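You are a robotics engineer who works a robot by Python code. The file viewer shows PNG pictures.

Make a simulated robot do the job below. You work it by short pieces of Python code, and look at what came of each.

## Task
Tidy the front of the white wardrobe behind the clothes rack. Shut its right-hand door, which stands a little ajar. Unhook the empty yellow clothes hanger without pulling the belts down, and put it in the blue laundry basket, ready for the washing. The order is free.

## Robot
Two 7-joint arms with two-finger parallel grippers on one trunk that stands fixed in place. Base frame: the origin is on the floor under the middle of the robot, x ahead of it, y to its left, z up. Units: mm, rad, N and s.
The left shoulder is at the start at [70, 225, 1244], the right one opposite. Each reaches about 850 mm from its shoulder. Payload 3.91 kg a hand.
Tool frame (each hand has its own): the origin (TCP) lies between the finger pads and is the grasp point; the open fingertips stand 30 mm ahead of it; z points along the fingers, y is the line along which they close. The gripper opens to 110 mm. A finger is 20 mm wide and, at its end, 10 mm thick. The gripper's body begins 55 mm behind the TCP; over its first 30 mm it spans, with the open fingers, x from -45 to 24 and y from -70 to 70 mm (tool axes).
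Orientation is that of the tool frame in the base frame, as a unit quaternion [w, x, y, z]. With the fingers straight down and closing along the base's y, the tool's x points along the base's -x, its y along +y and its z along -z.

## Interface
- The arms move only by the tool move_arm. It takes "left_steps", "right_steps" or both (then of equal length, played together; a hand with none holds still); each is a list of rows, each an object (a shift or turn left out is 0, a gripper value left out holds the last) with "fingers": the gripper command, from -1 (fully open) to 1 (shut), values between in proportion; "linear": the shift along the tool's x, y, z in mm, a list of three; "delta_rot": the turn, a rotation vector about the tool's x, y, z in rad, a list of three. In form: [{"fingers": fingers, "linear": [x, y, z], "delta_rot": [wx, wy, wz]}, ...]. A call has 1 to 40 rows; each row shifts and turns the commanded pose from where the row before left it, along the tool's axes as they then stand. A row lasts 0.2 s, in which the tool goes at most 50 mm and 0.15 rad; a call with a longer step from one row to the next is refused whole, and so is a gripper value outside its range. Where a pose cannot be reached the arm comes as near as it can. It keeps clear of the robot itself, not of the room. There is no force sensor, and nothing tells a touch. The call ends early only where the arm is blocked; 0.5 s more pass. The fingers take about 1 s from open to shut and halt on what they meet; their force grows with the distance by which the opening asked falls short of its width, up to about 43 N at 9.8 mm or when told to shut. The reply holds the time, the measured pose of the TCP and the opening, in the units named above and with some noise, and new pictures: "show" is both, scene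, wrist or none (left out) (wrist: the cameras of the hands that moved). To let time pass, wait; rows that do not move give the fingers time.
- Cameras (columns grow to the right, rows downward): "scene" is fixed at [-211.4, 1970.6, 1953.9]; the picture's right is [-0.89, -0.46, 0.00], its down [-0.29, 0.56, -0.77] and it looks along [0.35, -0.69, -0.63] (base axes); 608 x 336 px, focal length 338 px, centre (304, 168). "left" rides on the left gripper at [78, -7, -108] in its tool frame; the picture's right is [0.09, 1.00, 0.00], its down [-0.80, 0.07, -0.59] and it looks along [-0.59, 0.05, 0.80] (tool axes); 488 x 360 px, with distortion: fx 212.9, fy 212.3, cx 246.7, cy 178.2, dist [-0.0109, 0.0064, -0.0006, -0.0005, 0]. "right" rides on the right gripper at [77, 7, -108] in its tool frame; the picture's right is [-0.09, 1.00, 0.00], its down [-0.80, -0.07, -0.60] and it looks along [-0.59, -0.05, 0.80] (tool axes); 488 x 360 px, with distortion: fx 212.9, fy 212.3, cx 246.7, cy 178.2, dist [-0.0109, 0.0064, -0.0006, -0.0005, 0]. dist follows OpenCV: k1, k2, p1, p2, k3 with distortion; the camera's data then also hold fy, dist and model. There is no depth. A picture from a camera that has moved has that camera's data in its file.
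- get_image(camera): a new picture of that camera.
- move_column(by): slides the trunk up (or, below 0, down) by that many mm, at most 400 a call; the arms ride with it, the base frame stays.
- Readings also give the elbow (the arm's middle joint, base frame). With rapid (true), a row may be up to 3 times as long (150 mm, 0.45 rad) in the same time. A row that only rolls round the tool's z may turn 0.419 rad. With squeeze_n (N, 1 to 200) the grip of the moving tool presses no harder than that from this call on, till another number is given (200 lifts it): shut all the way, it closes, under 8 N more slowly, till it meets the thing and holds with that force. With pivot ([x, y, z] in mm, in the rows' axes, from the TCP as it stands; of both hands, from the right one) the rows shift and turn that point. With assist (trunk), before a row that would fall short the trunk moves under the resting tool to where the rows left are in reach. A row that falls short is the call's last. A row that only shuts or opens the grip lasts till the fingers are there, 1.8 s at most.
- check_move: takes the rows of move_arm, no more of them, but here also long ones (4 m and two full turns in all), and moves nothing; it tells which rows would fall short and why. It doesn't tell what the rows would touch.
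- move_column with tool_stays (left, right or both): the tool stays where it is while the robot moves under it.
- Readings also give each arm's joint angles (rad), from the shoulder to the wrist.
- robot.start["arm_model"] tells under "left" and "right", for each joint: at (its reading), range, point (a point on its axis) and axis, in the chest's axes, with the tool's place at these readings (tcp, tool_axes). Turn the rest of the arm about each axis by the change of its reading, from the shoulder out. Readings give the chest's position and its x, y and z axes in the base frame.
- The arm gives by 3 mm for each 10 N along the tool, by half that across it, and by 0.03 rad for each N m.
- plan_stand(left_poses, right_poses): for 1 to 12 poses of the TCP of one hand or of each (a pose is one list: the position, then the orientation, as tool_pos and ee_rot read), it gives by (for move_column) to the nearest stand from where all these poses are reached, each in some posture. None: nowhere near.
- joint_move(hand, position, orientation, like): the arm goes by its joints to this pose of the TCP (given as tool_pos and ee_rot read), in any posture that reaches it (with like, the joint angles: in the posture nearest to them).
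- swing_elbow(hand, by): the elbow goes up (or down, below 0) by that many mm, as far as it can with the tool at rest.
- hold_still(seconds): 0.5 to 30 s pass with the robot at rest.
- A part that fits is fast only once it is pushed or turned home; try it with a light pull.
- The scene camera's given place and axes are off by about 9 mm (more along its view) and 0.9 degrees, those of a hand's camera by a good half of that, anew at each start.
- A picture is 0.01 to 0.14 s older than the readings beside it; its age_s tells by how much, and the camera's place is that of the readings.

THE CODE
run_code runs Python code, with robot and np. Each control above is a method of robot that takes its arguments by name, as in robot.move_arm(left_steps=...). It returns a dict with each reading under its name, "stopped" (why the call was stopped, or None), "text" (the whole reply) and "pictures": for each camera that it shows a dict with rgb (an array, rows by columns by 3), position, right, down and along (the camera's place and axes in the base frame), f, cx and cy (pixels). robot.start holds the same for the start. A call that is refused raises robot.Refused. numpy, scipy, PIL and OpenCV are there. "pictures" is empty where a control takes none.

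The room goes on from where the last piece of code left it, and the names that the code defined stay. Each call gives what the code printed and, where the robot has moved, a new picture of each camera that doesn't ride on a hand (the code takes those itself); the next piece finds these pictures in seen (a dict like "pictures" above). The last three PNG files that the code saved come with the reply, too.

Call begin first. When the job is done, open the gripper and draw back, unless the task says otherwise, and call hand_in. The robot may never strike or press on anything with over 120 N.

Request:
begin()

```text
The code runs in /workdir/runs/start0.
clock: 0.0
left_tool_pos: [330.7, 362.1, 1254.1]
left_ee_rot: [0.0, 0.0, 1.0, -0.001]
left_gripper_width: 110.0
left_joint angles: [0.258, 2.541, 0.119, 2.042, -1.415, 1.026, 2.056]
left_elbow: [25.8, 390.4, 1489.8]
right_tool_pos: [374.8, 25.3, 1260.0]
right_ee_rot: [-0.002, 0.0, 1.0, -0.001]
right_gripper_width: 109.9
right_joint angles: [2.564, 0.133, -1.787, 1.634, -1.461, 0.974, 3.016]
right_elbow: [237.5, -244.8, 1493.8]
trunk travel left (down, up): [-739.0, 201.0]
chest position: [2.9, 2.6, 1245.1]
chest axes: [[1.0, -0.0002, -0.0027], [0.0002, 1.0, -0.0015], [0.0027, 0.0015, 1.0]]
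at 0 s; pictures: scene
```

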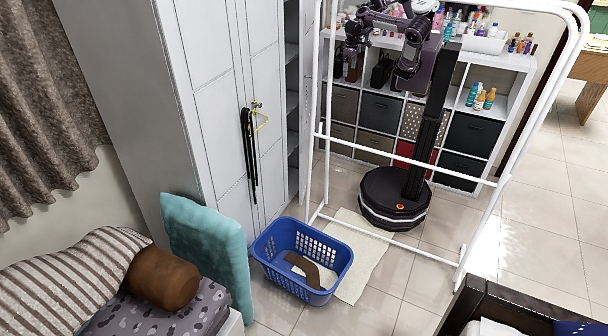

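```python
import numpy as np, cv2
from PIL import Image
print(robot.start.keys())
print(robot.start['arm_model'])
def save(p,name,s=2):
    im=Image.fromarray(p['rgb']); im=im.resize((int(im.width*s),int(im.height*s)),Image.LANCZOS); im.save(name)
P={}
for c in ['scene','left','right']:
    r=robot.get_image(camera=c)
    P[c]=r['pictures'][c]
    print({k:v for k,v in P[c].items() if k!='rgb'})
    save(P[c],c+'.png',2.5 if c=='scene' else 2)
print(r['text'])
```

```text
dict_keys(['stopped', 'text', 'clock', 'left_tool_pos', 'left_ee_rot', 'left_gripper_width', 'left_joint angles', 'left_elbow', 'right_tool_pos', 'right_ee_rot', 'right_gripper_width', 'right_joint angles', 'right_elbow', 'trunk travel left (down, up)', 'chest position', 'chest axes', 'pictures', 'arm_model'])
{'left': {'at': [0.25866, 2.54172, 0.11868, 2.04221, -1.41529, 1.02538, 2.05547], 'range': [[-1.15192, 2.96706], [-0.40143, 2.56563], [-2.56563, 2.56563], [0.03491, 2.51327], [-1.46608, 1.46608], [-2.00713, 2.00713], [-3.00197, 3.00197]], 'point': [[66.7, 153.1, 0.6], [66.7, 223.1, 0.7], [47.5, 273.8, 72.6], [21.5, 390.1, 246.6], [293.1, 301.4, 241.9], [323.1, 358.2, 203.3], [323.4, 358.3, 148.3]], 'axis': [[0.0, -1.0, -0.0015], [0.966, -0.0004, 0.2584], [0.2133, -0.5633, -0.7983], [0.2592, 0.8204, -0.5096], [-0.2378, -0.4572, -0.857], [-0.8846, 0.4663, -0.0033], [-0.0048, -0.002, 1.0]], 'slides': [False, False, False, False, False, False, False], 'tcp': [324.1, 358.6, 13.3], 'tool_axes': [[-1.0, 0.0005, -0.0048], [0.0005, 1.0, 0.002], [0.0048, 0.002, -1.0]]}, 'right': {'at': [2.56441, 0.13265, -1.78652, 1.6338, -1.46067, 0.97459, 3.01558], 'range': [[-1.15192, 2.96706], [-0.40143, 2.56563], [-2.56563, 2.56563], [0.03491, 2.51327], [-1.46608, 1.46608], [-2.00713, 2.00713], [-3.00197, 3.00197]], 'point':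 [[66.7, -156.9, 0.1], [66.7, -226.9, 0.0], [115.2, -238.9, 74.9], [233.3, -247.6, 249.5], [305.8, 28.8, 249.3], [367.5, 21.0, 207.4], [367.8, 21.1, 152.4]], 'axis': [[0.0, -1.0, -0.0015], [0.8394, 0.0008, -0.5435], [0.5387, -0.1336, 0.8318], [-0.8046, 0.2113, 0.555], [0.5534, -0.0723, 0.8298], [0.1258, 0.9921, 0.0025], [0.0044, 0.002, -1.0]], 'slides': [False, False, False, False, False, False, False], 'tcp': [368.3, 21.4, 17.4], 'tool_axes': [[-1.0, 0.0002, -0.0044], [0.0002, 1.0, 0.002], [0.0044, 0.002, -1.0]]}}
{'position': array([-211.4, 1970.6, 1953.9]), 'right': array([-0.8899, -0.4562,  0.    ]), 'down': array([-0.2892,  0.5641, -0.7734]), 'along': array([ 0.3528, -0.6882, -0.6339]), 'f': 338.2, 'cx': 304.0, 'cy': 168.0, 'age_s': 0.109}
{'position': array([ 253.7,  355.9, 1363.2]), 'right': array([-0.0855,  0.9964, -0.0014]), 'down': array([0.8017, 0.0697, 0.5938]), 'along': array([ 0.5917,  0.0497, -0.8047]), 'f': 212.9, 'cx': 246.7, 'cy': 178.2, 'fy': 212.3, 'dist': array([-0.0109,  0.0064, -0.0006, -0.0005,  0.    ]), 'model': 'radial', 'age_s': 0.039}
{'position': array([ 296.6,   30.8, 1368.3]), 'right': array([ 0.089 ,  0.996 , -0.0022]), 'down': array([ 0.8027, -0.0704,  0.5922]), 'along': array([ 0.5897, -0.0545, -0.8058]), 'f': 212.9, 'cx': 246.7, 'cy': 178.2, 'fy': 212.3, 'dist': array([-0.0109,  0.0064, -0.0006, -0.0005,  0.    ]), 'model': 'radial', 'age_s': 0.029}
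taken
at 0 s; pictures: scene.png, left.png, right.png
```

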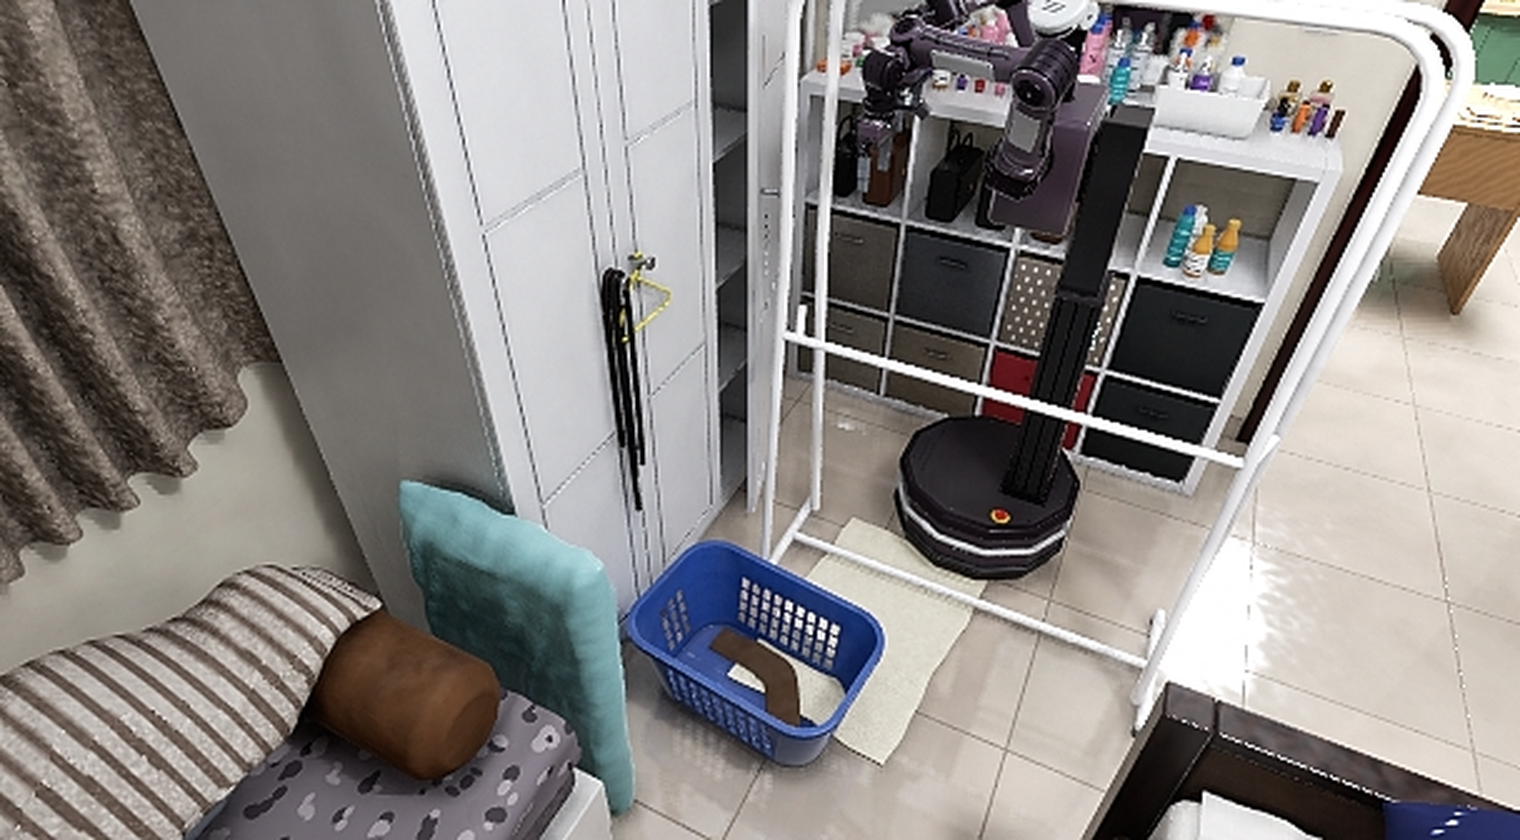

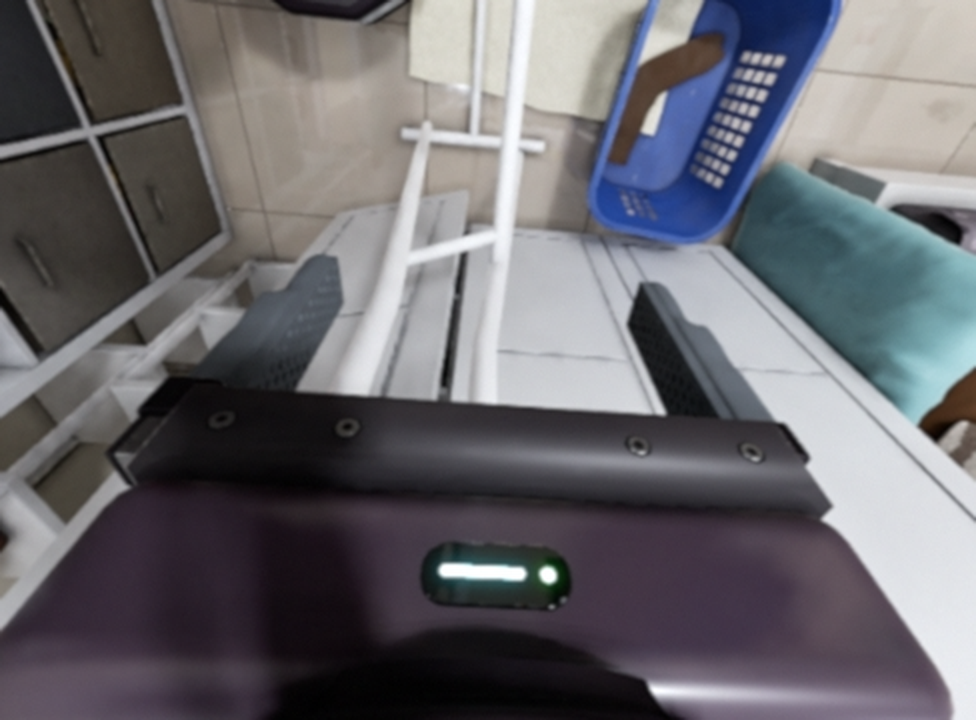

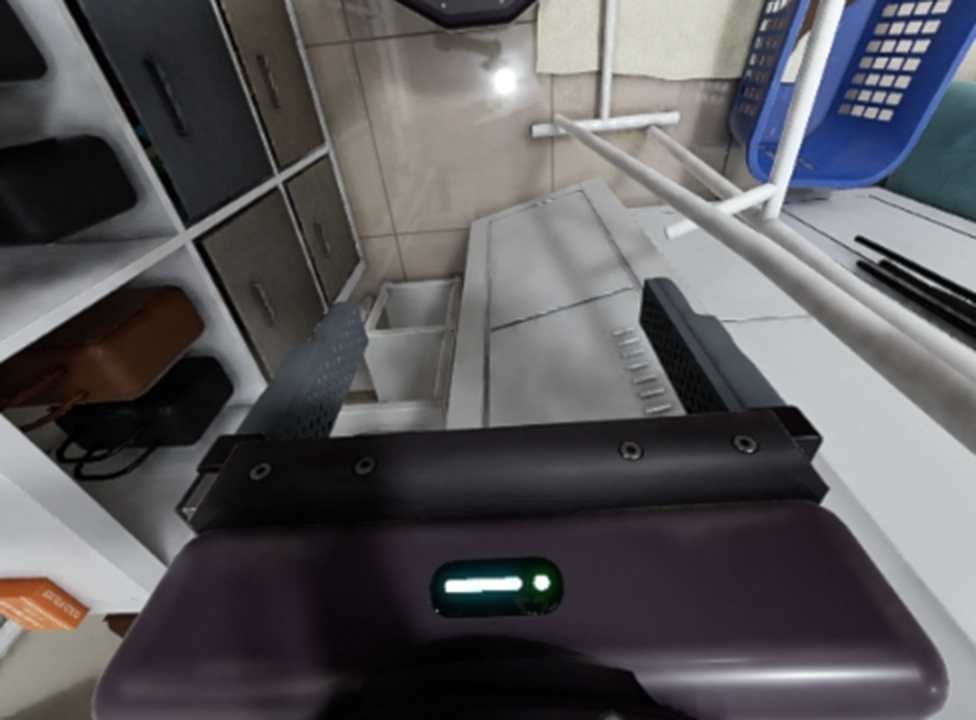

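```python
from scipy.spatial.transform import Rotation as Rot
np.set_printoptions(precision=1,suppress=True,linewidth=150)
def ray(p,u,v,s=1):
    u=(u+0.5)/s-0.5; v=(v+0.5)/s-0.5
    K=np.array([[p['f'],0,p['cx']],[0,p.get('fy',p['f']),p['cy']],[0,0,1.]])
    d=p.get('dist',np.zeros(5))
    x,y=cv2.undistortPoints(np.array([[[u,v]]],float),K,np.array(d,float))[0,0]
    w=x*p['right']+y*p['down']+p['along']
    return np.array(p['position']),w/np.linalg.norm(w)
def hit(p,u,v,s,ax,val):
    o,d=ray(p,u,v,s); return o+d*(val-o[ax])/d[ax]
def tri(*rays):
    A=np.zeros((3,3));b=np.zeros(3)
    for o,d in rays:
        M=np.eye(3)-np.outer(d,d);A+=M;b+=M@o
    x=np.linalg.solve(A,b)
    return x,np.array([np.linalg.norm(np.cross(x-o,d)) for o,d in rays])
def proj(p,X,s=1):
    X=np.atleast_2d(np.array(X,float))-p['position']
    C=np.stack([X@p['right'],X@p['down'],X@p['along']],1)
    K=np.array([[p['f'],0,p['cx']],[0,p.get('fy',p['f']),p['cy']],[0,0,1.]])
    uv=cv2.projectPoints(C,np.zeros(3),np.zeros(3),K,np.array(p.get('dist',np.zeros(5)),float))[0][:,0]
    return (uv+0.5)*s-0.5
def crop(p,name,box,s):
    im=Image.fromarray(p['rgb']).crop(box); im.resize((im.width*s,im.height*s),Image.BICUBIC).save(name)
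S=P['scene'];L=P['left'];R=P['right']
print('foot T', tri(ray(S,795,535,2.5),ray(L,475,140,2),ray(R,605,124,2)))
print('foot end1', tri(ray(L,403,134,2),ray(R,533,131,2)))
print('foot end2', tri(ray(L,544,147,2),ray(R,678,118,2)))
print('mid bar end', tri(ray(S,790,336,2.5),ray(L,500,250,2),ray(R,772,205,2)))
print('door corner', tri(ray(S,752,512,2.5),ray(L,468,191,2),ray(R,600,178,2)))
print('door hinge',tri(ray(L,337,213,2),ray(R,472,222,2)))
for n,(u,v) in dict(rackr=(1140,735),rackr2=(1160,615),ward=(650,600),w2=(720,515)).items(): print(n,hit(S,u,v,2.5,2,0))
for n,(u,v) in dict(b1=(628,625),b2=(712,542),b3=(885,635),b4=(815,740)).items(): print(n,hit(S,u,v,2.5,2,250))
crop(S,'a.png',(220,70,340,220),7)
```

```text
foot T (array([497.1, 322.3,  24.9]), array([16.5, 19.5,  3.3]))
foot end1 (array([488.1, 118.8,  36.6]), array([10.4, 10.4]))
foot end2 (array([489.1, 517.3,  35.3]), array([12.1, 12.1]))
mid bar end (array([503.2, 386. , 789.8]), array([17.2, 14.9,  2.3]))
door corner (array([640.8, 312.4,  43. ]), array([27.3, 25.8,  1.5]))
door hinge (array([709.5, -76.7,  90.7]), array([10.7, 10.7]))
rackr [-537.7  521.8    0. ]
rackr2 [-533.7  107.1   -0. ]
ward [787.9 724.5   0. ]
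w2 [774.8 333.6   0. ]
b1 [666.1 973.5 250. ]
b2 [618.2 641.4 250. ]
b3 [ 94.  713.4 250. ]
b4 [ 131.8 1042.3  250. ]
at 0 s; pictures: a.png
```

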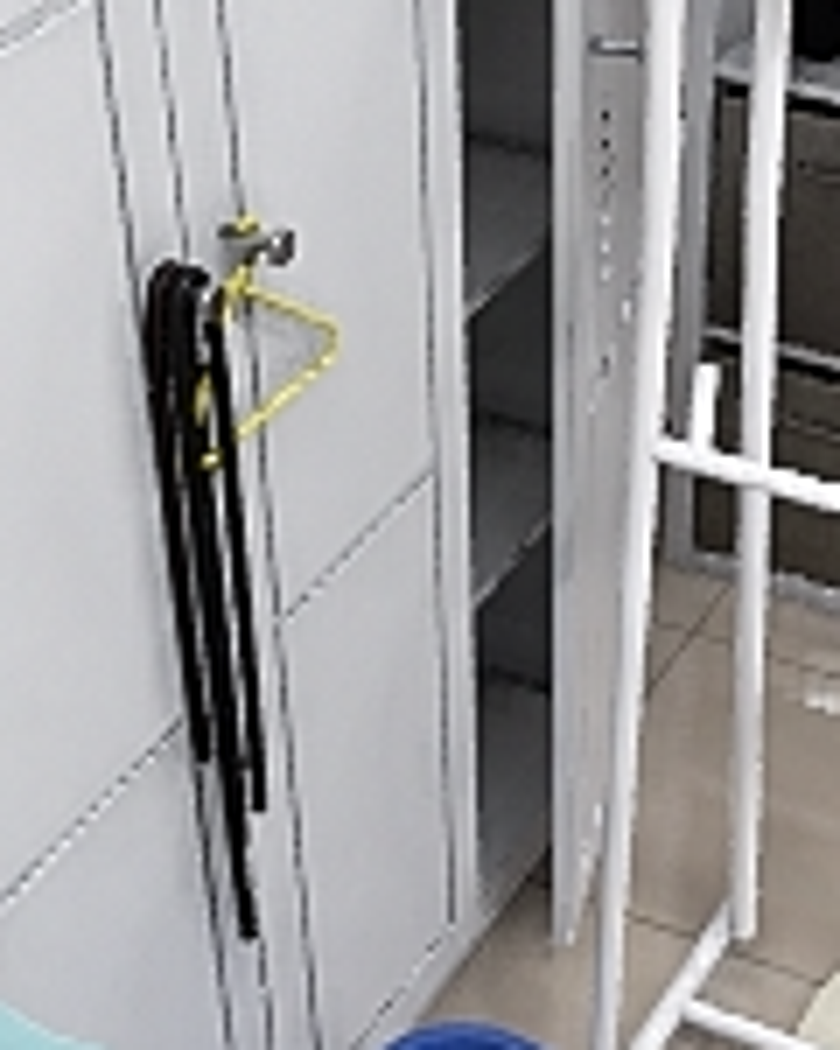

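```python
for n,(u,v) in dict(top_f=(1300,12),top_f2=(1400,28),bend=(1438,75),mid_r=(1245,463),mid_l=(790,336),up_l=(797,5),foot=(768,555)).items(): print(n,hit(S,u,v,2.5,1,400),hit(S,u,v,2.5,1,230))
for n,(u,v) in dict(top_b=(1400,3),bend=(1468,50),up=(838,5),b=(816,505)).items(): print(n,hit(S,u,v,2.5,1,400),hit(S,u,v,2.5,1,230))
for n,(u,v) in dict(knob=(240,235),neck=(238,285),rt=(335,340),lt=(205,460),belt=(175,265),beltend=(250,938)).items(): print(n,hit(S,220+u/7,70+v/7,1,0,750),hit(S,220+u/7,70+v/7,1,0,720))
print(hit(S,220+600/7,70+45/7,1,0,640))
AM=robot.start['arm_model']
st=dict(robot.start)
def q2R(q): return Rot.from_quat([q[1],q[2],q[3],q[0]]).as_matrix()
def R2q(R): 
    q=Rot.from_matrix(R).as_quat(); return [float(q[3]),float(q[0]),float(q[1]),float(q[2])]
def fk(h,q,chest=None):
    m=AM[h]; Rm=np.eye(3); t=np.zeros(3); pts=[];axs=[]
    for i in range(7):
        p=np.array(m['point'][i]); a=np.array(m['axis'][i]);a=a/np.linalg.norm(a)
        pts.append(Rm@p+t);axs.append(Rm@a)
        Ri=Rot.from_rotvec(a*(q[i]-m['at'][i])).as_matrix()
        t=t+Rm@(p-Ri@p); Rm=Rm@Ri
    tcp=Rm@np.array(m['tcp'])+t; T=Rm@np.array(m['tool_axes']).T
    c=np.array(st['chest position'] if chest is None else chest); A=np.array(st['chest axes']).T
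    return np.array(pts)@A.T+c, A@tcp+c, A@T, np.array(axs)@A.T
for h in ['left','right']:
    print(fk(h,st[h+'_joint angles'])[:3])
```

```text
top_f [-305.4  400.  1627.7] [-315.6  230.  1592.4]
top_f2 [-436.6  400.  1620.8] [-460.9  230.  1584.8]
bend [-507.   400.  1565.5] [-539.   230.  1523.4]
mid_r [-503.5  400.   807.4] [-535.1  230.   683.3]
mid_l [513.5 400.  804.9] [591.9 230.  680.5]
up_l [ 517.   400.  1549.6] [ 595.8  230.  1505.8]
foot [568.6 400.  -18.5] [ 653.1  230.  -232. ]
top_b [-423.5  400.  1652.5] [-446.4  230.  1619.8]
bend [-527.1  400.  1602.4] [-561.3  230.  1564.4]
up [ 433.7  400.  1558.5] [ 503.5  230.  1515.7]
b [419.5 400.  266.6] [487.8 230.   84. ]
knob [ 750.   670.3 1085.6] [ 720.   710.9 1112.7]
neck [ 750.   679.4 1047.4] [ 720.   719.7 1075.7]
rt [750.  554.7 932.3] [720.  598.9 964.2]
lt [750.  745.4 927.1] [720.  783.7 959.1]
belt [ 750.   752.4 1100.9] [ 720.   790.4 1127.6]
beltend [750.  765.2 420.6] [720.  802.9 468.4]
[ 640.   287.6 1106.7]
(array([[  69.6,  155.7, 1245.3],
       [  69.6,  225.7, 1245.3],
       [  50.7,  276.6, 1317.1],
       [  25.3,  393.2, 1491. ],
       [ 296.9,  304.4, 1485.6],
       [ 326.8,  361.1, 1446.8],
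       [ 326.9,  361. , 1391.8]]), array([ 327.2,  360.9, 1256.8]), array([[-1.,  0.,  0.],
       [ 0.,  1., -0.],
       [-0., -0., -1.]]))
(array([[  69.6, -154.3, 1245.3],
       [  69.6, -224.3, 1245.3],
       [ 118.3, -236.2, 1320. ],
       [ 236.9, -244.8, 1494.3],
       [ 309.6,   31.6, 1493.4],
       [ 371.2,   23.6, 1451.3],
       [ 371.3,   23.6, 1396.3]]), array([ 371.5,   23.7, 1261.3]), array([[-1.,  0.,  0.],
       [ 0.,  1.,  0.],
       [-0.,  0., -1.]]))
at 0 s; pictures: none, as the robot has not moved
```

```python
def upd(r):
    for k,v in r.items():
        if k not in('pictures',): st[k]=v
    return r
def pose(h): return np.array(st[h+'_tool_pos'],float),q2R(st[h+'_ee_rot'])
def mkR(z,x):
    z=np.array(z,float);z/=np.linalg.norm(z);x=np.array(x,float);x=x-z*(x@z);x/=np.linalg.norm(x)
    return np.stack([x,np.cross(z,x),z],1)
def rows_to(p0,R0,p1,R1,step=30,rstep=0.1,fingers=None):
    p1=np.array(p1,float)
    rv=Rot.from_matrix(R0.T@R1).as_rotvec()
    n=int(max(1,np.ceil(np.linalg.norm(p1-p0)/step),np.ceil(np.linalg.norm(rv)/rstep)))
    rows=[];Rc=R0.copy()
    for i in range(n):
        row={'linear':[float(a) for a in Rc.T@(p1-p0)/n],'delta_rot':[float(a) for a in rv/n]}
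        if fingers is not None: row['fingers']=fingers
        rows.append(row);Rc=Rc@Rot.from_rotvec(rv/n).as_matrix()
    return rows
def path(h,wps,**k):
    p,Rm=pose(h);rows=[]
    for p1,R1 in wps:
        if R1 is None:R1=Rm
        if p1 is None:p1=p
        rows+=rows_to(p,Rm,p1,R1,**k);p=np.array(p1,float);Rm=R1
    return rows
def rep(h):
    p,Rm=pose(h)
    print(h,'tcp',p,'z',np.round(Rm[:,2],2).tolist(),'x',np.round(Rm[:,0],2).tolist(),'w',st[h+'_gripper_width'],'q',st[h+'_joint angles'],'elbow',st[h+'_elbow'],'chest',st['chest position'],'stopped',st['stopped'])
def chk(h,wps,**k):
    r=robot.check_move(**{h+'_steps':path(h,wps,**k)});print(r['text']);return r
def go(h,wps,extra={},**k):
    rows=path(h,wps,**k)
    for i in range(0,len(rows),40):
        r=upd(robot.move_arm(**{h+'_steps':rows[i:i+40]},**extra))
        if r['stopped']: print(r['text']);break
    rep(h);return r
def pic(c,name=None,s=2):
    p=robot.get_image(camera=c)['pictures'][c]
    if name: save(p,name+'.png',s);P[name]=p
    return p
r=upd(robot.move_column(by=-100));print(r['text'])
# right: roll so that camera is in front, then pitch
R1=mkR([0,0,-1],[0,-1,0]);R2=mkR([0,0,-1],[1,0,0]);R3=mkR([1,0.2,-0.1],[0,0,1])
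p,_=pose('right')
chk('right',[(p,R1),(p,R2),([400,0,1200],R3)],step=45,rstep=0.149) if 0 else None
for Ra in (mkR([0,0,-1],[0,-1,0]),mkR([0,0,-1],[0,1,0])):
    chk('right',[(p,Ra),(p,R2),([400,0,1200],R3)],step=1000,rstep=2)
chk('right',[([400,0,1200],mkR([1,0.2,-0.1],[0,0,-1]))],step=1000,rstep=2)
```

```text
clock: 1.8
left_tool_pos: [329.9, 361.6, 1154.4]
left_ee_rot: [0.0, 0.0, 1.0, -0.001]
left_gripper_width: 110.0
left_joint angles: [0.258, 2.543, 0.12, 2.039, -1.419, 1.028, 2.051]
left_elbow: [26.7, 388.2, 1389.5]
right_tool_pos: [373.9, 24.9, 1159.5]
right_ee_rot: [-0.002, 0.0, 1.0, -0.001]
right_gripper_width: 109.9
right_joint angles: [2.567, 0.133, -1.791, 1.634, -1.459, 0.979, 3.014]
right_elbow: [238.0, -244.0, 1394.2]
trunk travel left (down, up): [-639.0, 301.0]
chest position: [2.2, 1.8, 1144.0]
chest axes: [[1.0, 0.0, -0.0023], [0.0, 1.0, -0.0013], [0.0023, 0.0013, 1.0]]
right hand would fall short: row 3 (row 3: the arm would meet the robot's body; short by 9.0 mm and 0.262 rad; another posture of the arm reaches the last pose; with assist the robot looks for a place from which the rows are in reach)
right hand would fall short: row 1, 2, 3 (row 1: joint 5, 7 at its end (1 is at the shoulder); short by 0.0 mm and 1.571 rad; another posture of the arm reaches the last pose; with assist the robot looks for a place from which the rows are in reach)
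right hand would fall short: row 1 (row 1: joint 5, 7 at its end (1 is at the shoulder); short by 53.0 mm and 1.484 rad; another posture of the arm reaches the last pose; with assist the robot looks for a place from which the rows are in reach)
at 2 s; pictures: scene
```

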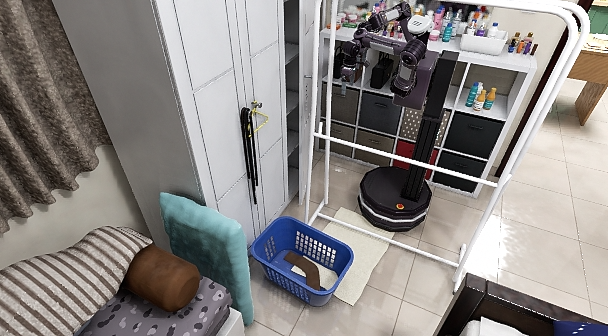

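```python
print(hit(S,1187,492,2.5,2,0),hit(S,790,375,2.5,2,0), hit(R,333,150,2,2,400),hit(R,364,265,2,2,0),hit(L,230,237,2,2,0))
print(hit(S,1335,170,2.5,1,-450),hit(S,805,80,2.5,1,-450))
from scipy.optimize import least_squares
RNG=np.array(AM['left']['range'])
def ik(h,p,Rm,q0,chest=None,w=0.5):
    q0=np.clip(np.array(q0,float),RNG[:,0]+0.03,RNG[:,1]-0.03)
    def f(q):
        _,t,T,_=fk(h,q,chest)
        return np.r_[t-p,200*Rot.from_matrix(T.T@Rm).as_rotvec(),w*(q-q0)]
    s=least_squares(f,q0,bounds=(RNG[:,0]+0.02,RNG[:,1]-0.02),max_nfev=60)
    return s.x,np.linalg.norm(s.fun[:6])
def sols(h,p,Rm,n=20,chest=None):
    out=[]
    for i in range(n):
        q0=RNG[:,0]+np.random.rand(7)*(RNG[:,1]-RNG[:,0])
        q,e=ik(h,np.array(p,float),Rm,q0,chest)
        if e<3: out.append(q)
    return out
def show(h,q,chest=None):
    pts,t,T,_=fk(h,q,chest)
    print(np.round(q,2).tolist(),'elb',pts[3].round(),'w5',pts[4].round(),'w6',pts[5].round(),'marg',round(float(np.min(np.minimum(q-RNG[:,0],RNG[:,1]-q))),2))
for x in ([0,0,1],[0,0,-1],[0,-1,0],[0,1,0]):
    print(x)
    for q in sols('right',[480,0,1150],mkR([1,0.25,0],x),10): show('right',q)
```

```text
[-547.4 -462.9    0. ] [ 903.  -453.4    0. ] [ 441.9 -320.7  400. ] [ 866.5 -472.5   -0. ] [ 840.1 -470.3    0. ]
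[-555.9 -450.  1113.6] [ 878.  -450.  1123.7]
[0, 0, 1]
[0.56, 0.02, -1.02, 2.31, 1.34, -0.94, 2.45] elb [ 236. -214.  895.] w5 [ 244.  -19. 1103.] w6 [ 296.  -46. 1150.] marg 0.13
[1.65, 0.66, -1.77, 2.36, 0.66, -1.43, -2.08] elb [ 318. -393. 1159.] w5 [ 301. -112. 1114.] w6 [ 296.  -46. 1150.] marg 0.15
[0.11, -0.38, -0.83, 2.34, 0.94, -0.75, 2.18] elb [ 112. -100.  874.] w5 [ 232.  -19. 1120.] w6 [ 296.  -46. 1150.] marg 0.02
[2.95, -0.23, -2.27, 2.34, -1.0, -0.78, 0.82] elb [ 137. -143. 1425.] w5 [ 234.  -22. 1186.] w6 [ 296.  -46. 1150.] marg 0.02
[1.48, 0.7, -1.42, 2.37, -0.2, -1.42, -1.48] elb [ 310. -404. 1124.] w5 [ 303. -120. 1157.] w6 [ 296.  -46. 1150.] marg 0.14
[0, 0, -1]
[0.11, -0.38, -0.83, 2.34, 0.94, -0.75, -0.96] elb [ 112. -100.  874.] w5 [ 232.  -19. 1121.] w6 [ 296.  -46. 1150.] marg 0.02
[0.55, 0.01, -1.02, 2.31, 1.33, -0.94, -0.7] elb [ 234. -212.  893.] w5 [ 243.  -19. 1104.] w6 [ 296.  -46. 1150.] marg 0.13
[1.69, 0.6, -1.87, 2.34, 0.94, -1.44, 0.86] elb [ 326. -380. 1170.] w5 [ 300. -103. 1102.] w6 [ 296.  -46. 1150.] marg 0.17
[1.4, 0.65, -1.25, 2.36, -0.65, -1.43, 1.98] elb [ 317. -391. 1107.] w5 [ 302. -115. 1179.] w6 [ 296.  -46. 1150.] marg 0.15
[0.22, -0.28, -0.86, 2.34, 1.04, -0.79, -0.9] elb [ 142. -128.  869.] w5 [ 235.  -18. 1117.] w6 [ 296.  -46. 1150.] marg 0.12
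[1.26, 0.44, -1.0, 2.3, -1.45, -1.49, 2.51] elb [ 338. -336. 1070.] w5 [ 300.  -90. 1210.] w6 [ 296.  -46. 1150.] marg 0.02
[0.68, 0.11, -1.11, 2.3, 1.45, -1.0, -0.63] elb [ 265. -239.  917.] w5 [ 247.  -20. 1099.] w6 [ 296.  -46. 1150.] marg 0.02
[1.54, 0.71, -1.55, 2.38, 0.1, -1.42, 1.45] elb [ 309. -406. 1136.] w5 [ 303. -120. 1141.] w6 [ 296.  -46. 1150.] marg 0.14
[0, -1, 0]
[1.43, 0.68, -1.32, 2.37, -0.45, -1.42, 0.26] elb [ 313. -398. 1115.] w5 [ 302. -118. 1169.] w6 [ 296.  -46. 1150.] marg 0.14
[0.11, -0.38, -0.83, 2.34, 0.94, -0.75, -2.53] elb [ 112. -100.  874.] w5 [ 232.  -19. 1121.] w6 [ 296.  -46. 1150.] marg 0.02
[0.14, -0.35, -0.84, 2.34, 0.97, -0.76, -2.51] elb [ 121. -108.  872.] w5 [ 233.  -18. 1119.] w6 [ 296.  -46. 1150.] marg 0.05
[0.11, -0.38, -0.83, 2.34, 0.94, -0.75, -2.53] elb [ 112. -100.  874.] w5 [ 232.  -19. 1121.] w6 [ 296.  -46. 1150.] marg 0.02
[1.52, 0.71, -1.51, 2.38, 0.0, -1.42, -0.05] elb [ 309. -406. 1133.] w5 [ 303. -121. 1146.] w6 [ 296.  -46. 1150.] marg 0.14
[0.11, -0.38, -0.83, 2.34, 0.94, -0.75, -2.53] elb [ 112. -100.  874.] w5 [ 232.  -19. 1121.] w6 [ 296.  -46. 1150.] marg 0.02
[0.23, -0.26, -0.87, 2.34, 1.05, -0.8, -2.45] elb [ 148. -133.  869.] w5 [ 235.  -18. 1116.] w6 [ 296.  -46. 1150.] marg 0.14
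[0, 1, 0]
[1.55, 0.71, -1.57, 2.38, 0.16, -1.42, 2.98] elb [ 309. -406. 1139.] w5 [ 302. -120. 1138.] w6 [ 296.  -46. 1150.] marg 0.02
[1.46, 0.7, -1.38, 2.37, -0.3, -1.42, -2.98] elb [ 311. -403. 1121.] w5 [ 303. -120. 1162.] w6 [ 296.  -46. 1150.] marg 0.02
[1.26, 0.44, -1.0, 2.3, -1.45, -1.49, -2.2] elb [ 338. -337. 1070.] w5 [ 300.  -90. 1210.] w6 [ 296.  -46. 1150.] marg 0.02
[0.12, -0.37, -0.84, 2.34, 0.95, -0.76, 0.62] elb [ 115. -102.  873.] w5 [ 233.  -19. 1120.] w6 [ 296.  -46. 1150.] marg 0.03
[2.95, -0.23, -2.27, 2.34, -1.0, -0.78, -0.75] elb [ 137. -143. 1425.] w5 [ 235.  -22. 1186.] w6 [ 296.  -46. 1150.] marg 0.02
[1.26, 0.44, -1.0, 2.3, -1.45, -1.49, -2.2] elb [ 338. -337. 1070.] w5 [ 300.  -90. 1210.] w6 [ 296.  -46. 1150.] marg 0.02
[0.11, -0.38, -0.83, 2.34, 0.94, -0.75, 0.61] elb [ 112. -100.  874.] w5 [ 232.  -19. 1121.] w6 [ 296.  -46. 1150.] marg 0.02
[1.55, 0.71, -1.57, 2.38, 0.16, -1.42, 2.98] elb [ 309. -406. 1139.] w5 [ 302. -120. 1138.] w6 [ 296.  -46. 1150.] marg 0.02
[1.65, 0.65, -1.79, 2.36, 0.71, -1.43, 2.59] elb [ 319. -391. 1161.] w5 [ 301. -110. 1111.] w6 [ 296.  -46. 1150.] marg 0.16
at 2 s; pictures: none, as the robot has not moved
```

```python
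def segd(X,a,b):
    a=np.array(a,float);b=np.array(b,float);t=np.clip((X-a)@(b-a)/((b-a)@(b-a)),0,1)
    return np.linalg.norm(X-a-t[:,None]*(b-a),axis=1)
def boxd(X,lo,hi):
    return np.linalg.norm(np.maximum(0,np.maximum(np.array(lo)-X,X-np.array(hi))),axis=1)
OBS={'upA':lambda X:segd(X,[500,228,0],[500,228,1580])-14,'upB':lambda X:segd(X,[505,395,0],[505,395,1580])-14,
'topA':lambda X:segd(X,[-500,228,1610],[480,228,1610])-14,'topB':lambda X:segd(X,[-500,395,1615],[480,395,1615])-14,
'mid':lambda X:segd(X,[-500,392,797],[500,392,797])-14,'cross':lambda X:segd(X,[500,200,797],[500,420,797])-14,
'ward':lambda X:boxd(X,[765,-100,0],[1300,1200,2200]),'shelf':lambda X:boxd(X,[-560,-900,0],[900,-455,1300])}
def spheres(h,q,chest=None):
    pts,t,T,_=fk(h,q,chest);X=[];r=[];nm=[]
    for a,b,rad,n in((1,3,62,'upper'),(3,4,58,'fore'),(4,5,50,'wrist'),(5,6,48,'w7')):
        for s in np.linspace(0,1,8):X.append(pts[a]*(1-s)+pts[b]*s);r.append(rad);nm.append(n)
    for l,rad,n in [([0,0,-110],48,'hand'),([-10,45,-75],35,'body'),([-10,-45,-75],35,'body'),([-10,45,-110],35,'body'),([-10,-45,-110],35,'body'),([78,0,-115],32,'cam'),([0,58,-25],14,'fing'),([0,-58,-25],14,'fing'),([0,58,20],12,'fing'),([0,-58,20],12,'fing')]:
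        X.append(t+T@np.array(l));r.append(rad);nm.append(n)
    return np.array(X),np.array(r),nm
def clear(h,q,chest=None,skip=()):
    X,r,nm=spheres(h,q,chest);o=[]
    for k,f in OBS.items():
        if k in skip: continue
        d=f(X)-r;i=d.argmin();o.append((round(d[i]),k,nm[i]))
    return sorted(o)[:3]
def jpath(h,q1,n=10):
    q0=np.array(st[h+'_joint angles'])
    for s in np.linspace(0,1,n+1):
        q=q0+(q1-q0)*s;pts,t,T,_=fk(h,q);print(round(s,2),t.round(),np.round(T[:,2],2).tolist(),pts[3].round(),clear(h,q))
pv=np.array([480,-30,1120.]);Rv=mkR([1,0.3,-0.2],[0,0,1])
q,e=ik('right',pv,Rv,[2.8,0,-2.1,2.2,-1.0,-0.6,0.82]);show('right',q);print(e)
jpath('right',q)
print(clear('left',st['left_joint angles']))
```

```text
[2.83, 0.16, -2.34, 2.42, -0.73, -0.77, 0.28] elb [ 173. -258. 1425.] w5 [ 255.  -82. 1215.] w6 [ 301.  -84. 1156.] marg 0.1
0.004575899907280861
0.0 [ 371.   22. 1161.] [-0.0, -0.0, -1.0] [ 235. -246. 1394.] [(151, 'upA', 'body'), (154, 'shelf', 'upper'), (222, 'topA', 'fore')]
0.1 [ 400.   10. 1143.] [0.18, -0.06, -0.98] [ 230. -247. 1397.] [(154, 'shelf', 'upper'), (156, 'upA', 'body'), (239, 'topA', 'fore')]
0.2 [ 428.   -1. 1132.] [0.34, -0.1, -0.93] [ 224. -248. 1401.] [(154, 'shelf', 'upper'), (166, 'upA', 'body'), (259, 'topA', 'fore')]
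0.3 [ 452.   -9. 1124.] [0.49, -0.11, -0.86] [ 218. -249. 1404.] [(153, 'shelf', 'upper'), (179, 'upA', 'body'), (249, 'ward', 'fing')]
0.4 [ 472.  -14. 1119.] [0.62, -0.09, -0.78] [ 212. -250. 1408.] [(153, 'shelf', 'upper'), (187, 'upA', 'body'), (225, 'ward', 'fing')]
0.5 [ 487.  -18. 1117.] [0.73, -0.06, -0.68] [ 205. -251. 1411.] [(152, 'shelf', 'upper'), (178, 'upA', 'body'), (212, 'ward', 'fing')]
0.6 [ 496.  -20. 1115.] [0.81, -0.0, -0.58] [ 199. -252. 1414.] [(152, 'shelf', 'upper'), (173, 'upA', 'body'), (211, 'ward', 'fing')]
0.7 [ 500.  -22. 1115.] [0.87, 0.07, -0.48] [ 192. -254. 1417.] [(151, 'shelf', 'upper'), (173, 'upA', 'body'), (219, 'ward', 'fing')]
0.8 [ 498.  -23. 1116.] [0.91, 0.14, -0.38] [ 186. -255. 1420.] [(151, 'shelf', 'upper'), (172, 'upA', 'fing'), (233, 'ward', 'fing')]
0.9 [ 491.  -26. 1117.] [0.93, 0.21, -0.29] [ 179. -256. 1422.] [(150, 'shelf', 'upper'), (168, 'upA', 'fing'), (235, 'ward', 'fing')]
1.0 [ 480.  -30. 1120.] [0.94, 0.28, -0.19] [ 173. -258. 1425.] [(149, 'shelf', 'upper'), (172, 'upA', 'fing'), (238, 'ward', 'fing')]
[(119, 'upB', 'wrist'), (137, 'upA', 'body'), (149, 'topB', 'upper')]
at 2 s; pictures: none, as the robot has not moved
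```

```python
r=upd(robot.joint_move(hand='right',position=pv.tolist(),orientation=R2q(Rv),like=[float(a) for a in q]));rep('right')
pic('right','r1')
```

```text
right tcp [ 480.   -31.1 1119.4] z [0.94, 0.28, -0.19] x [0.18, 0.05, 0.98] w 109.9 q [2.801, 0.209, -2.306, 2.428, -0.778, -0.782, 0.267] elbow [181.2, -273.4, 1417.2] chest [2.3, 1.6, 1143.5] stopped None
at 6 s; pictures: scene, r1.png
```

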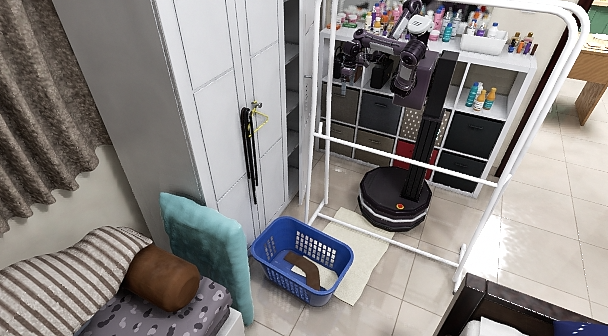

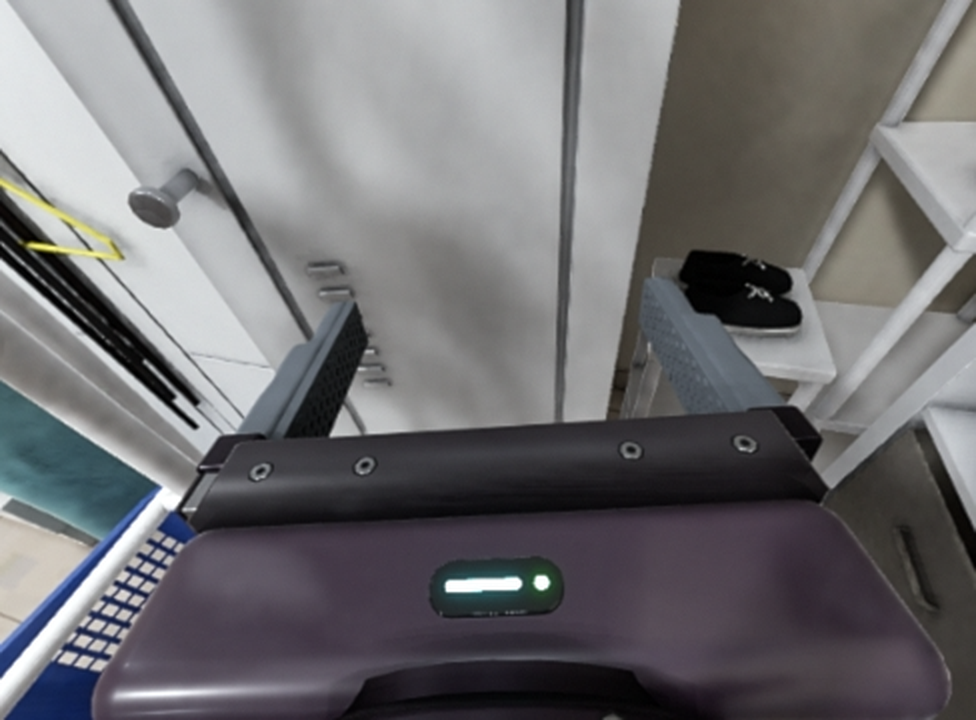

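```python
go('right',[([500,70,1120],mkR([1,0.3,-0.1],[0,0,1]))]);pic('right','r2')
go('right',[([500,-90,1070],mkR([1,0.5,0.0],[0,0,1]))]);pic('right','r3')
print(clear('right',st['right_joint angles']))
```

```text
right tcp [ 501.1   69.4 1120.9] z [0.95, 0.28, -0.1] x [0.09, 0.03, 1.0] w 109.9 q [2.487, -0.031, -2.046, 2.112, -1.168, -0.855, 0.415] elbow [258.0, -198.0, 1376.8] chest [2.6, 1.7, 1143.6] stopped None
right tcp [ 501.8  -20.4 1089.1] z [0.92, 0.38, -0.04] x [0.03, 0.02, 1.0] w 109.9 q [2.705, 0.052, -2.553, 2.375, -0.342, -1.134, 0.035] elbow [215.3, -232.6, 1412.3] chest [4.4, 1.1, 1145.1] stopped None
[(163, 'upA', 'fing'), (165, 'shelf', 'upper'), (214, 'ward', 'fing')]
at 9 s; pictures: scene, r2.png, r3.png
```

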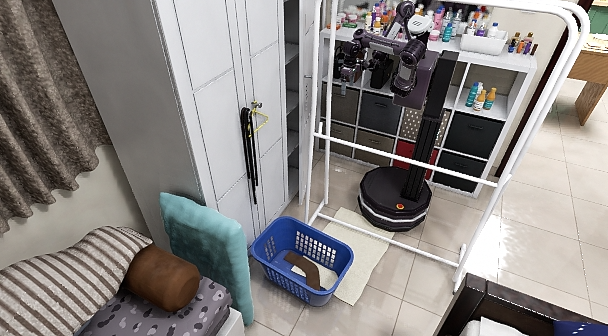

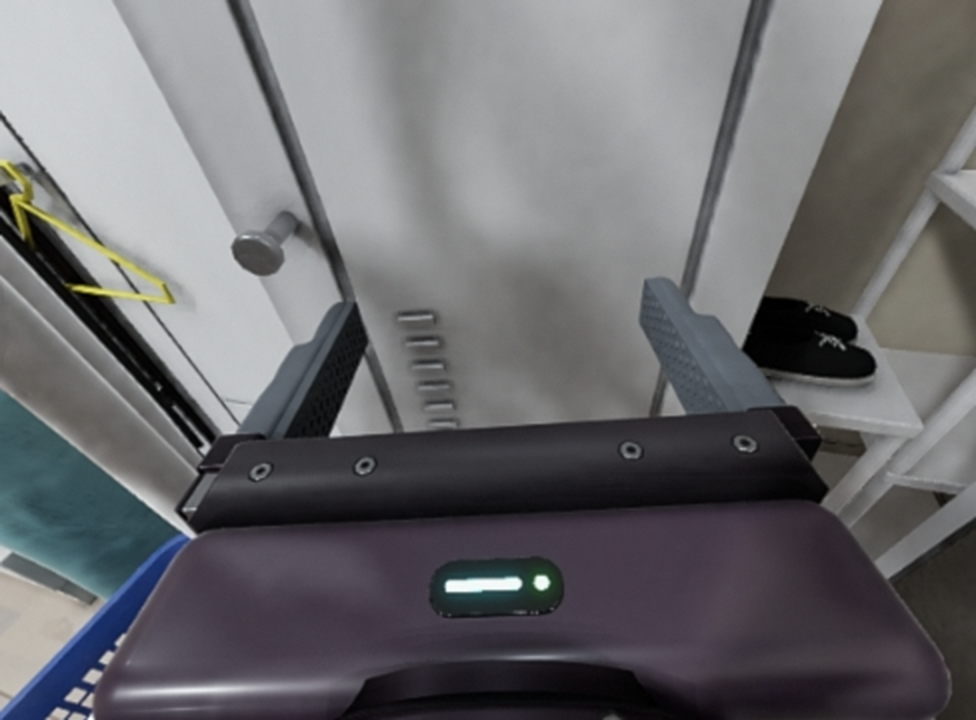

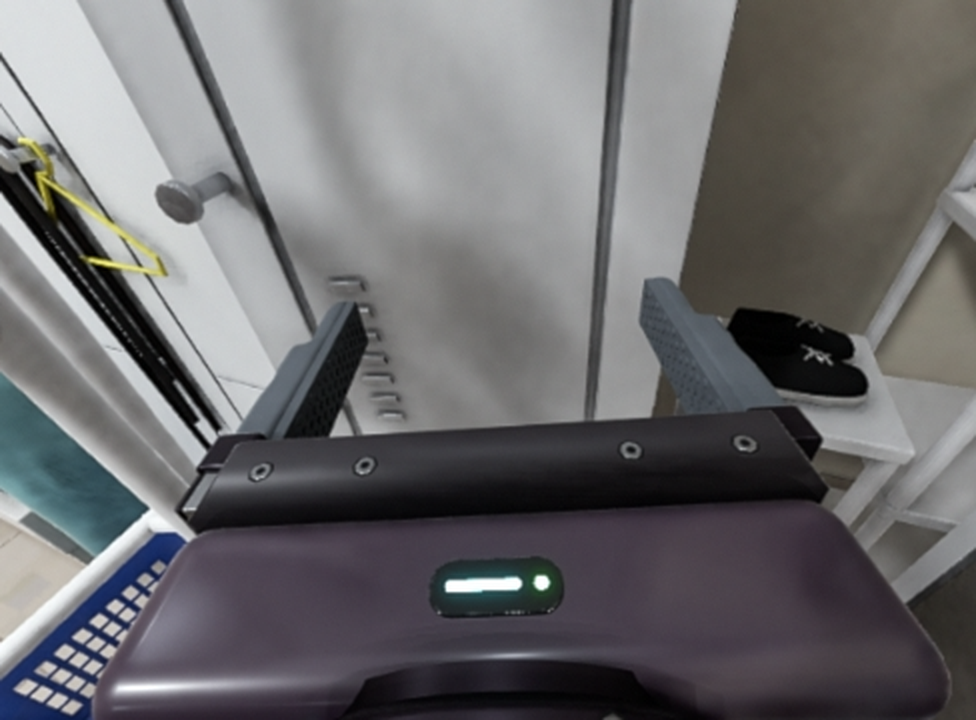

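```python
print(st['text'][:400])
r1,r2,r3=P['r1'],P['r2'],P['r3']
print('knob face',tri(ray(r1,152,208,2),ray(r2,257,254,2),ray(r3,177,202,2)))
print('knob base',tri(ray(r1,188,180,2),ray(r2,287,222,2),ray(r3,220,183,2)))
print('vent',tri(ray(r1,325,268,2),ray(r2,417,318,2),ray(r3,346,283,2)))
print('hanger rt',tri(ray(r1,121,257,2),ray(r2,170,301,2),ray(r3,163,274,2),ray(S,220+335/7,70+355/7)))
print('hanger neck',tri(ray(r2,17,200,2),ray(r3,43,177,2),ray(S,220+238/7,70+285/7)))
# vertical lines: intersect in xy
def vline(*obs):
    A=[];b=[]
    for p,u,v in obs:
        o,d=ray(p,u,v,2);n=np.array([-d[1],d[0]]);n/=np.linalg.norm(n);A.append(n);b.append(n@o[:2])
    x=np.linalg.lstsq(np.array(A),np.array(b),rcond=None)[0];return x,np.array(A)@x-b
print('hinge edge',vline((r1,680,5),(r1,640,230),(r2,880,5),(r2,765,290),(r3,736,5),(r3,685,250)))
print('groove R',vline((r1,575,5),(r1,562,350),(r2,760,5),(r2,693,270),(r3,621,5),(r3,595,350)))
print('groove L',vline((r1,118,5),(r1,290,305),(r2,238,5),(r2,340,275),(r3,175,5),(r3,290,290)))
print('free edge',vline((r1,5,5),(r1,230,310),(r2,115,5),(r2,280,320),(r3,70,5),(r3,240,320)))
```

```text
clock: 8.7
left_tool_pos: [332.4, 362.6, 1155.0]
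left_ee_rot: [0.0, 0.0, 1.0, -0.001]
left_gripper_width: 110.0
left_joint angles: [0.255, 2.539, 0.119, 2.04, -1.417, 1.025, 2.053]
left_elbow: [24.7, 390.6, 1389.7]
right_tool_pos: [501.8, -20.4, 1089.1]
right_ee_rot: [-0.134, 0.706, 0.14, 0.681]
right_gripper_width: 109.9
right_joint angles: [2.705, 0.052, -2.553, 2.375, -0.342, -1.134, 0.035]
rig
knob face (array([ 586.9,  243.5, 1096.5]), array([0.8, 0.4, 0.4]))
knob base (array([ 630.6,  254.4, 1095.4]), array([0.8, 1. , 0.2]))
vent (array([ 651.6,  186.2, 1007.5]), array([0.7, 0.4, 0.3]))
hanger rt (array([724.3, 586. , 934.5]), array([3.3, 2.9, 3.3, 8.2]))
hanger neck (array([ 722.1,  712. , 1064.2]), array([3.3, 3.8, 7. ]))
hinge edge (array([730.3, -76.6]), array([ 1.2,  1.4, -0.3,  0.2, -1.1, -1.4]))
groove R (array([712. , -18.2]), array([ 0.7,  0.9, -0.5,  0.4, -1. , -0.6]))
groove L (array([634.2, 230.2]), array([ 0.6, -0.1, -0.3,  0.1,  2.4, -2.6]))
free edge (array([608.2, 277.1]), array([ 0.5,  1.7, -0. , -0.5,  0.1, -1.8]))
at 9 s; pictures: none, as the robot has not moved
```

```python
def go(h,wps,extra={},**k):
    rows=path(h,wps,**k)
    for i in range(0,len(rows),40):
        r=upd(robot.move_arm(**{h+'_steps':rows[i:i+40]},**extra))
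        tail=r['text'].split('chest axes')[-1].split('\n',1)
        if len(tail)>1 and tail[1].strip(): print('>>',tail[1])
        if r['stopped'] or 'short' in r['text']: print('HALT',r['stopped']);break
    rep(h);print('   clear',clear(h,st[h+'_joint angles']));return r
print(st['text'][-400:])
Rd=mkR([1,0.3,-0.15],[0,0,1]);zd=Rd[:,2]
tip=lambda x,y,z=1110: np.array([x,y,z])-30*zd
for t in (tip(635,125),tip(740,140)):
    q,e=ik('right',t,Rd,st['right_joint angles']);show('right',q);print(e,clear('right',q,skip=('ward',)))
chk('right',[(tip(635,125),Rd),(tip(740,140),Rd)])
go('right',[(tip(635,125),Rd)],fingers=1,step=20)
pic('right','r4')
```

```text
bow: [215.3, -232.6, 1412.3]
right hand out of reach, approached as far as the arm can: row 4 (row 4: joint 3 at its end (1 is at the shoulder); short by 16.0 mm and 0.017 rad)
right joints allow a turn about the tool's z of: [6.283, -3.491]
trunk travel left (down, up): [-639.0, 301.0]
chest position: [4.4, 1.1, 1145.1]
chest axes: [[1.0, 0.0, -0.0029], [0.0, 1.0, -0.0012], [0.0029, 0.0012, 1.0]]
[2.45, -0.2, -2.3, 1.7, -0.68, -0.67, 0.11] elb [ 266. -152. 1362.] w5 [ 376.   53. 1196.] w6 [ 426.   62. 1141.] marg 0.2
0.0023590161442308684 [(44, 'upA', 'body'), (167, 'shelf', 'upper'), (209, 'upB', 'body')]
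[2.26, -0.28, -2.47, 1.27, -0.43, -0.5, -0.1] elb [ 301. -131. 1314.] w5 [ 475.   57. 1186.] w6 [ 531.   77. 1141.] marg 0.09
0.002890651651597954 [(77, 'upA', 'body'), (167, 'shelf', 'upper'), (218, 'upB', 'body')]
every row is in reach
right tcp [ 603.3  118.3 1114.6] z [0.95, 0.28, -0.14] x [0.14, 0.04, 0.99] w 0.0 q [2.384, -0.101, -2.21, 1.724, -0.726, -0.735, 0.007] elbow [282.7, -180.5, 1351.3] chest [3.6, 2.3, 1144.1] stopped None
   clear [(44, 'upA', 'body'), (117, 'ward', 'fing'), (168, 'shelf', 'upper')]
at 11 s; pictures: scene, r4.png
```

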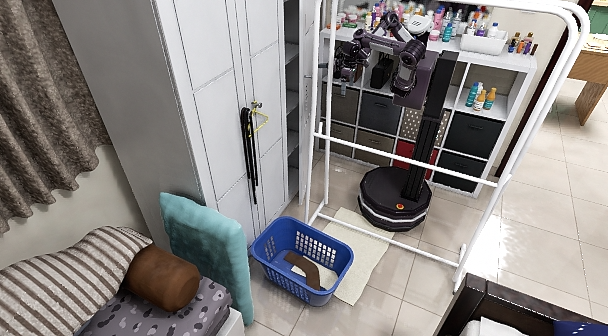

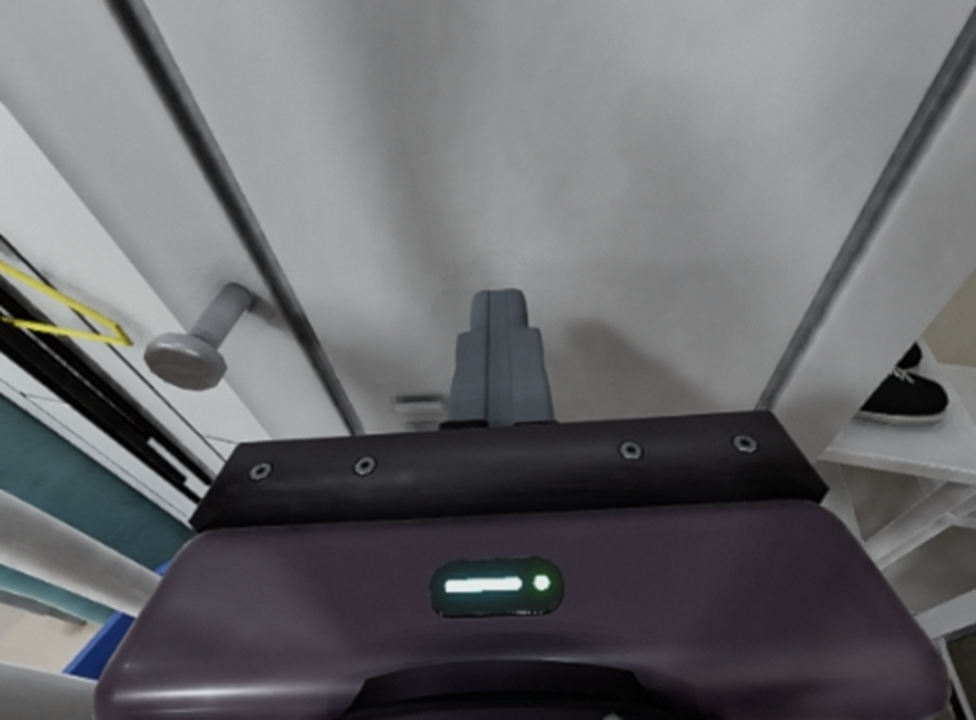

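```python
go('right',[(tip(668,135),Rd),(tip(712,143),Rd)],step=5)
pic('right','r5')
s=pic('scene');crop(s,'a.png',(220,70,340,220),6)
```

```text
right tcp [ 684.9  133.3 1115.4] z [0.95, 0.29, -0.14] x [0.14, 0.05, 0.99] w 0.0 q [2.175, -0.091, -2.204, 1.395, -0.527, -0.663, -0.349] elbow [318.8, -180.7, 1304.0] chest [3.8, 2.1, 1144.1] stopped None
   clear [(36, 'ward', 'fing'), (57, 'upA', 'body'), (168, 'shelf', 'upper')]
at 15 s; pictures: scene, r5.png, a.png
```

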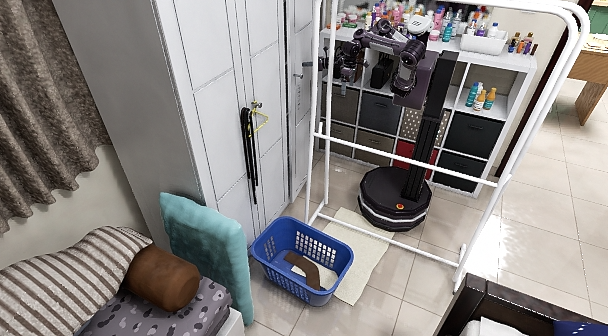

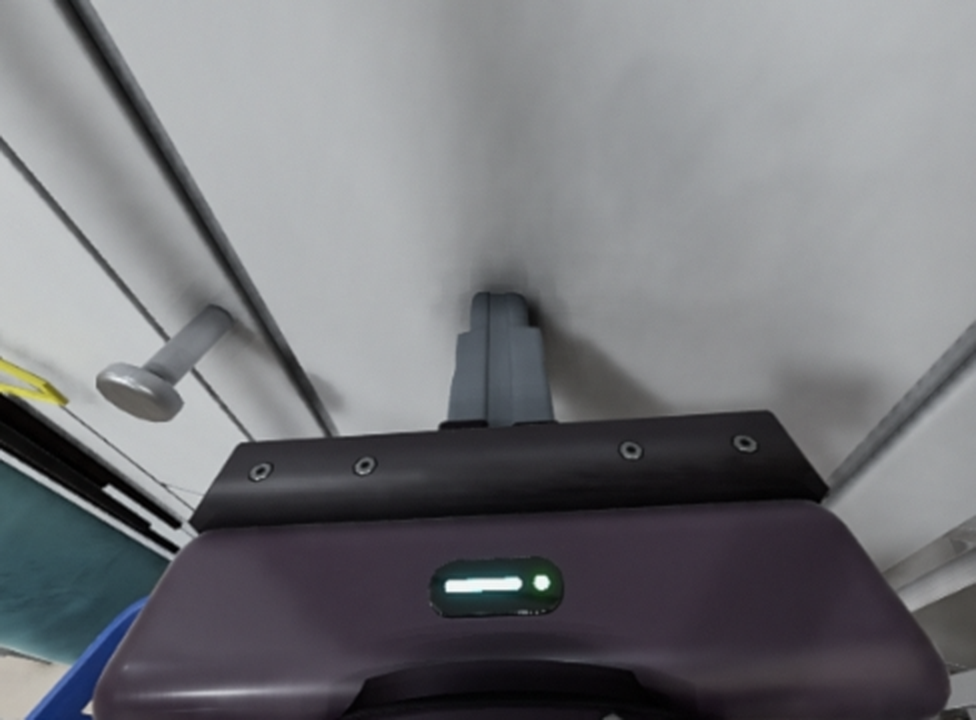

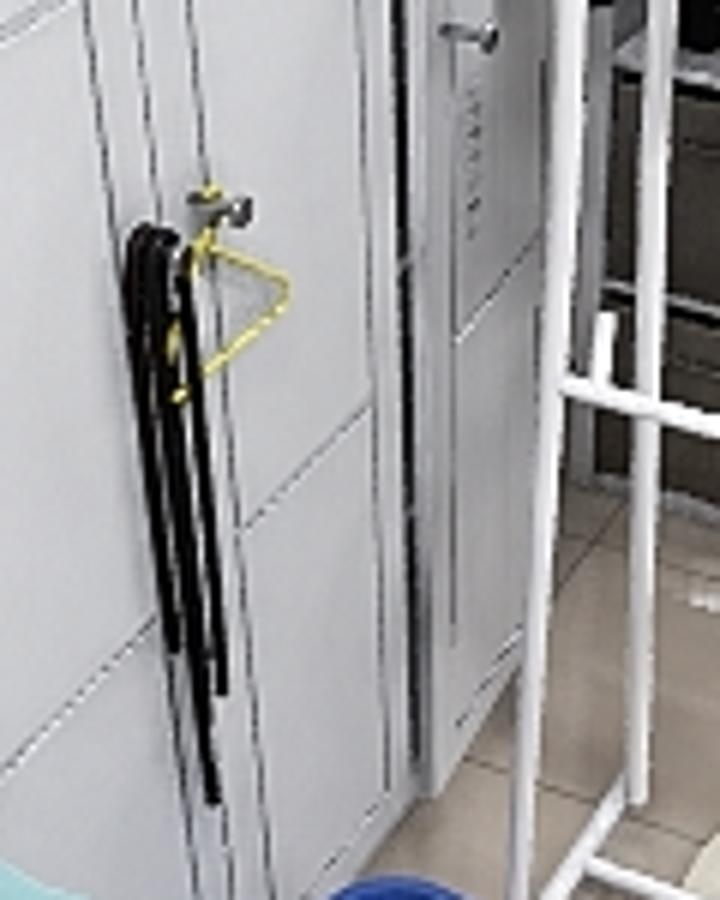

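```python
print('knob',hit(P['r5'],137,393,2,2,1096.5),hit(P['r5'],218,318,2,2,1096))
def stepw(h,d,n=2,**kw):
    p,Rm=pose(h)
    r=upd(robot.move_arm(**{h+'_steps':[dict(linear=[float(a) for a in Rm.T@np.array(d)/n],**kw)]*n}))
    return r
p0=pose('right')[0];cmd=0
for i in range(4):
    stepw('right',[5,0.3,0]);cmd+=5
    print(cmd,pose('right')[0]-p0,st['stopped'])
    if cmd-(pose('right')[0]-p0)[0]>4:break
pic('right','r6')
s=pic('scene');crop(s,'a.png',(220,70,340,220),6)
```

```text
knob [ 653.9  268.3 1096.5] [ 699.3  270.5 1096. ]
5 [ 4.7 -0.6  1. ] None
10 [10.2 -1.8  1. ] None
15 [14.8 -0.7  0.9] None
20 [18.  -0.3  1.6] None
at 19 s; pictures: scene, r6.png, a.png
```

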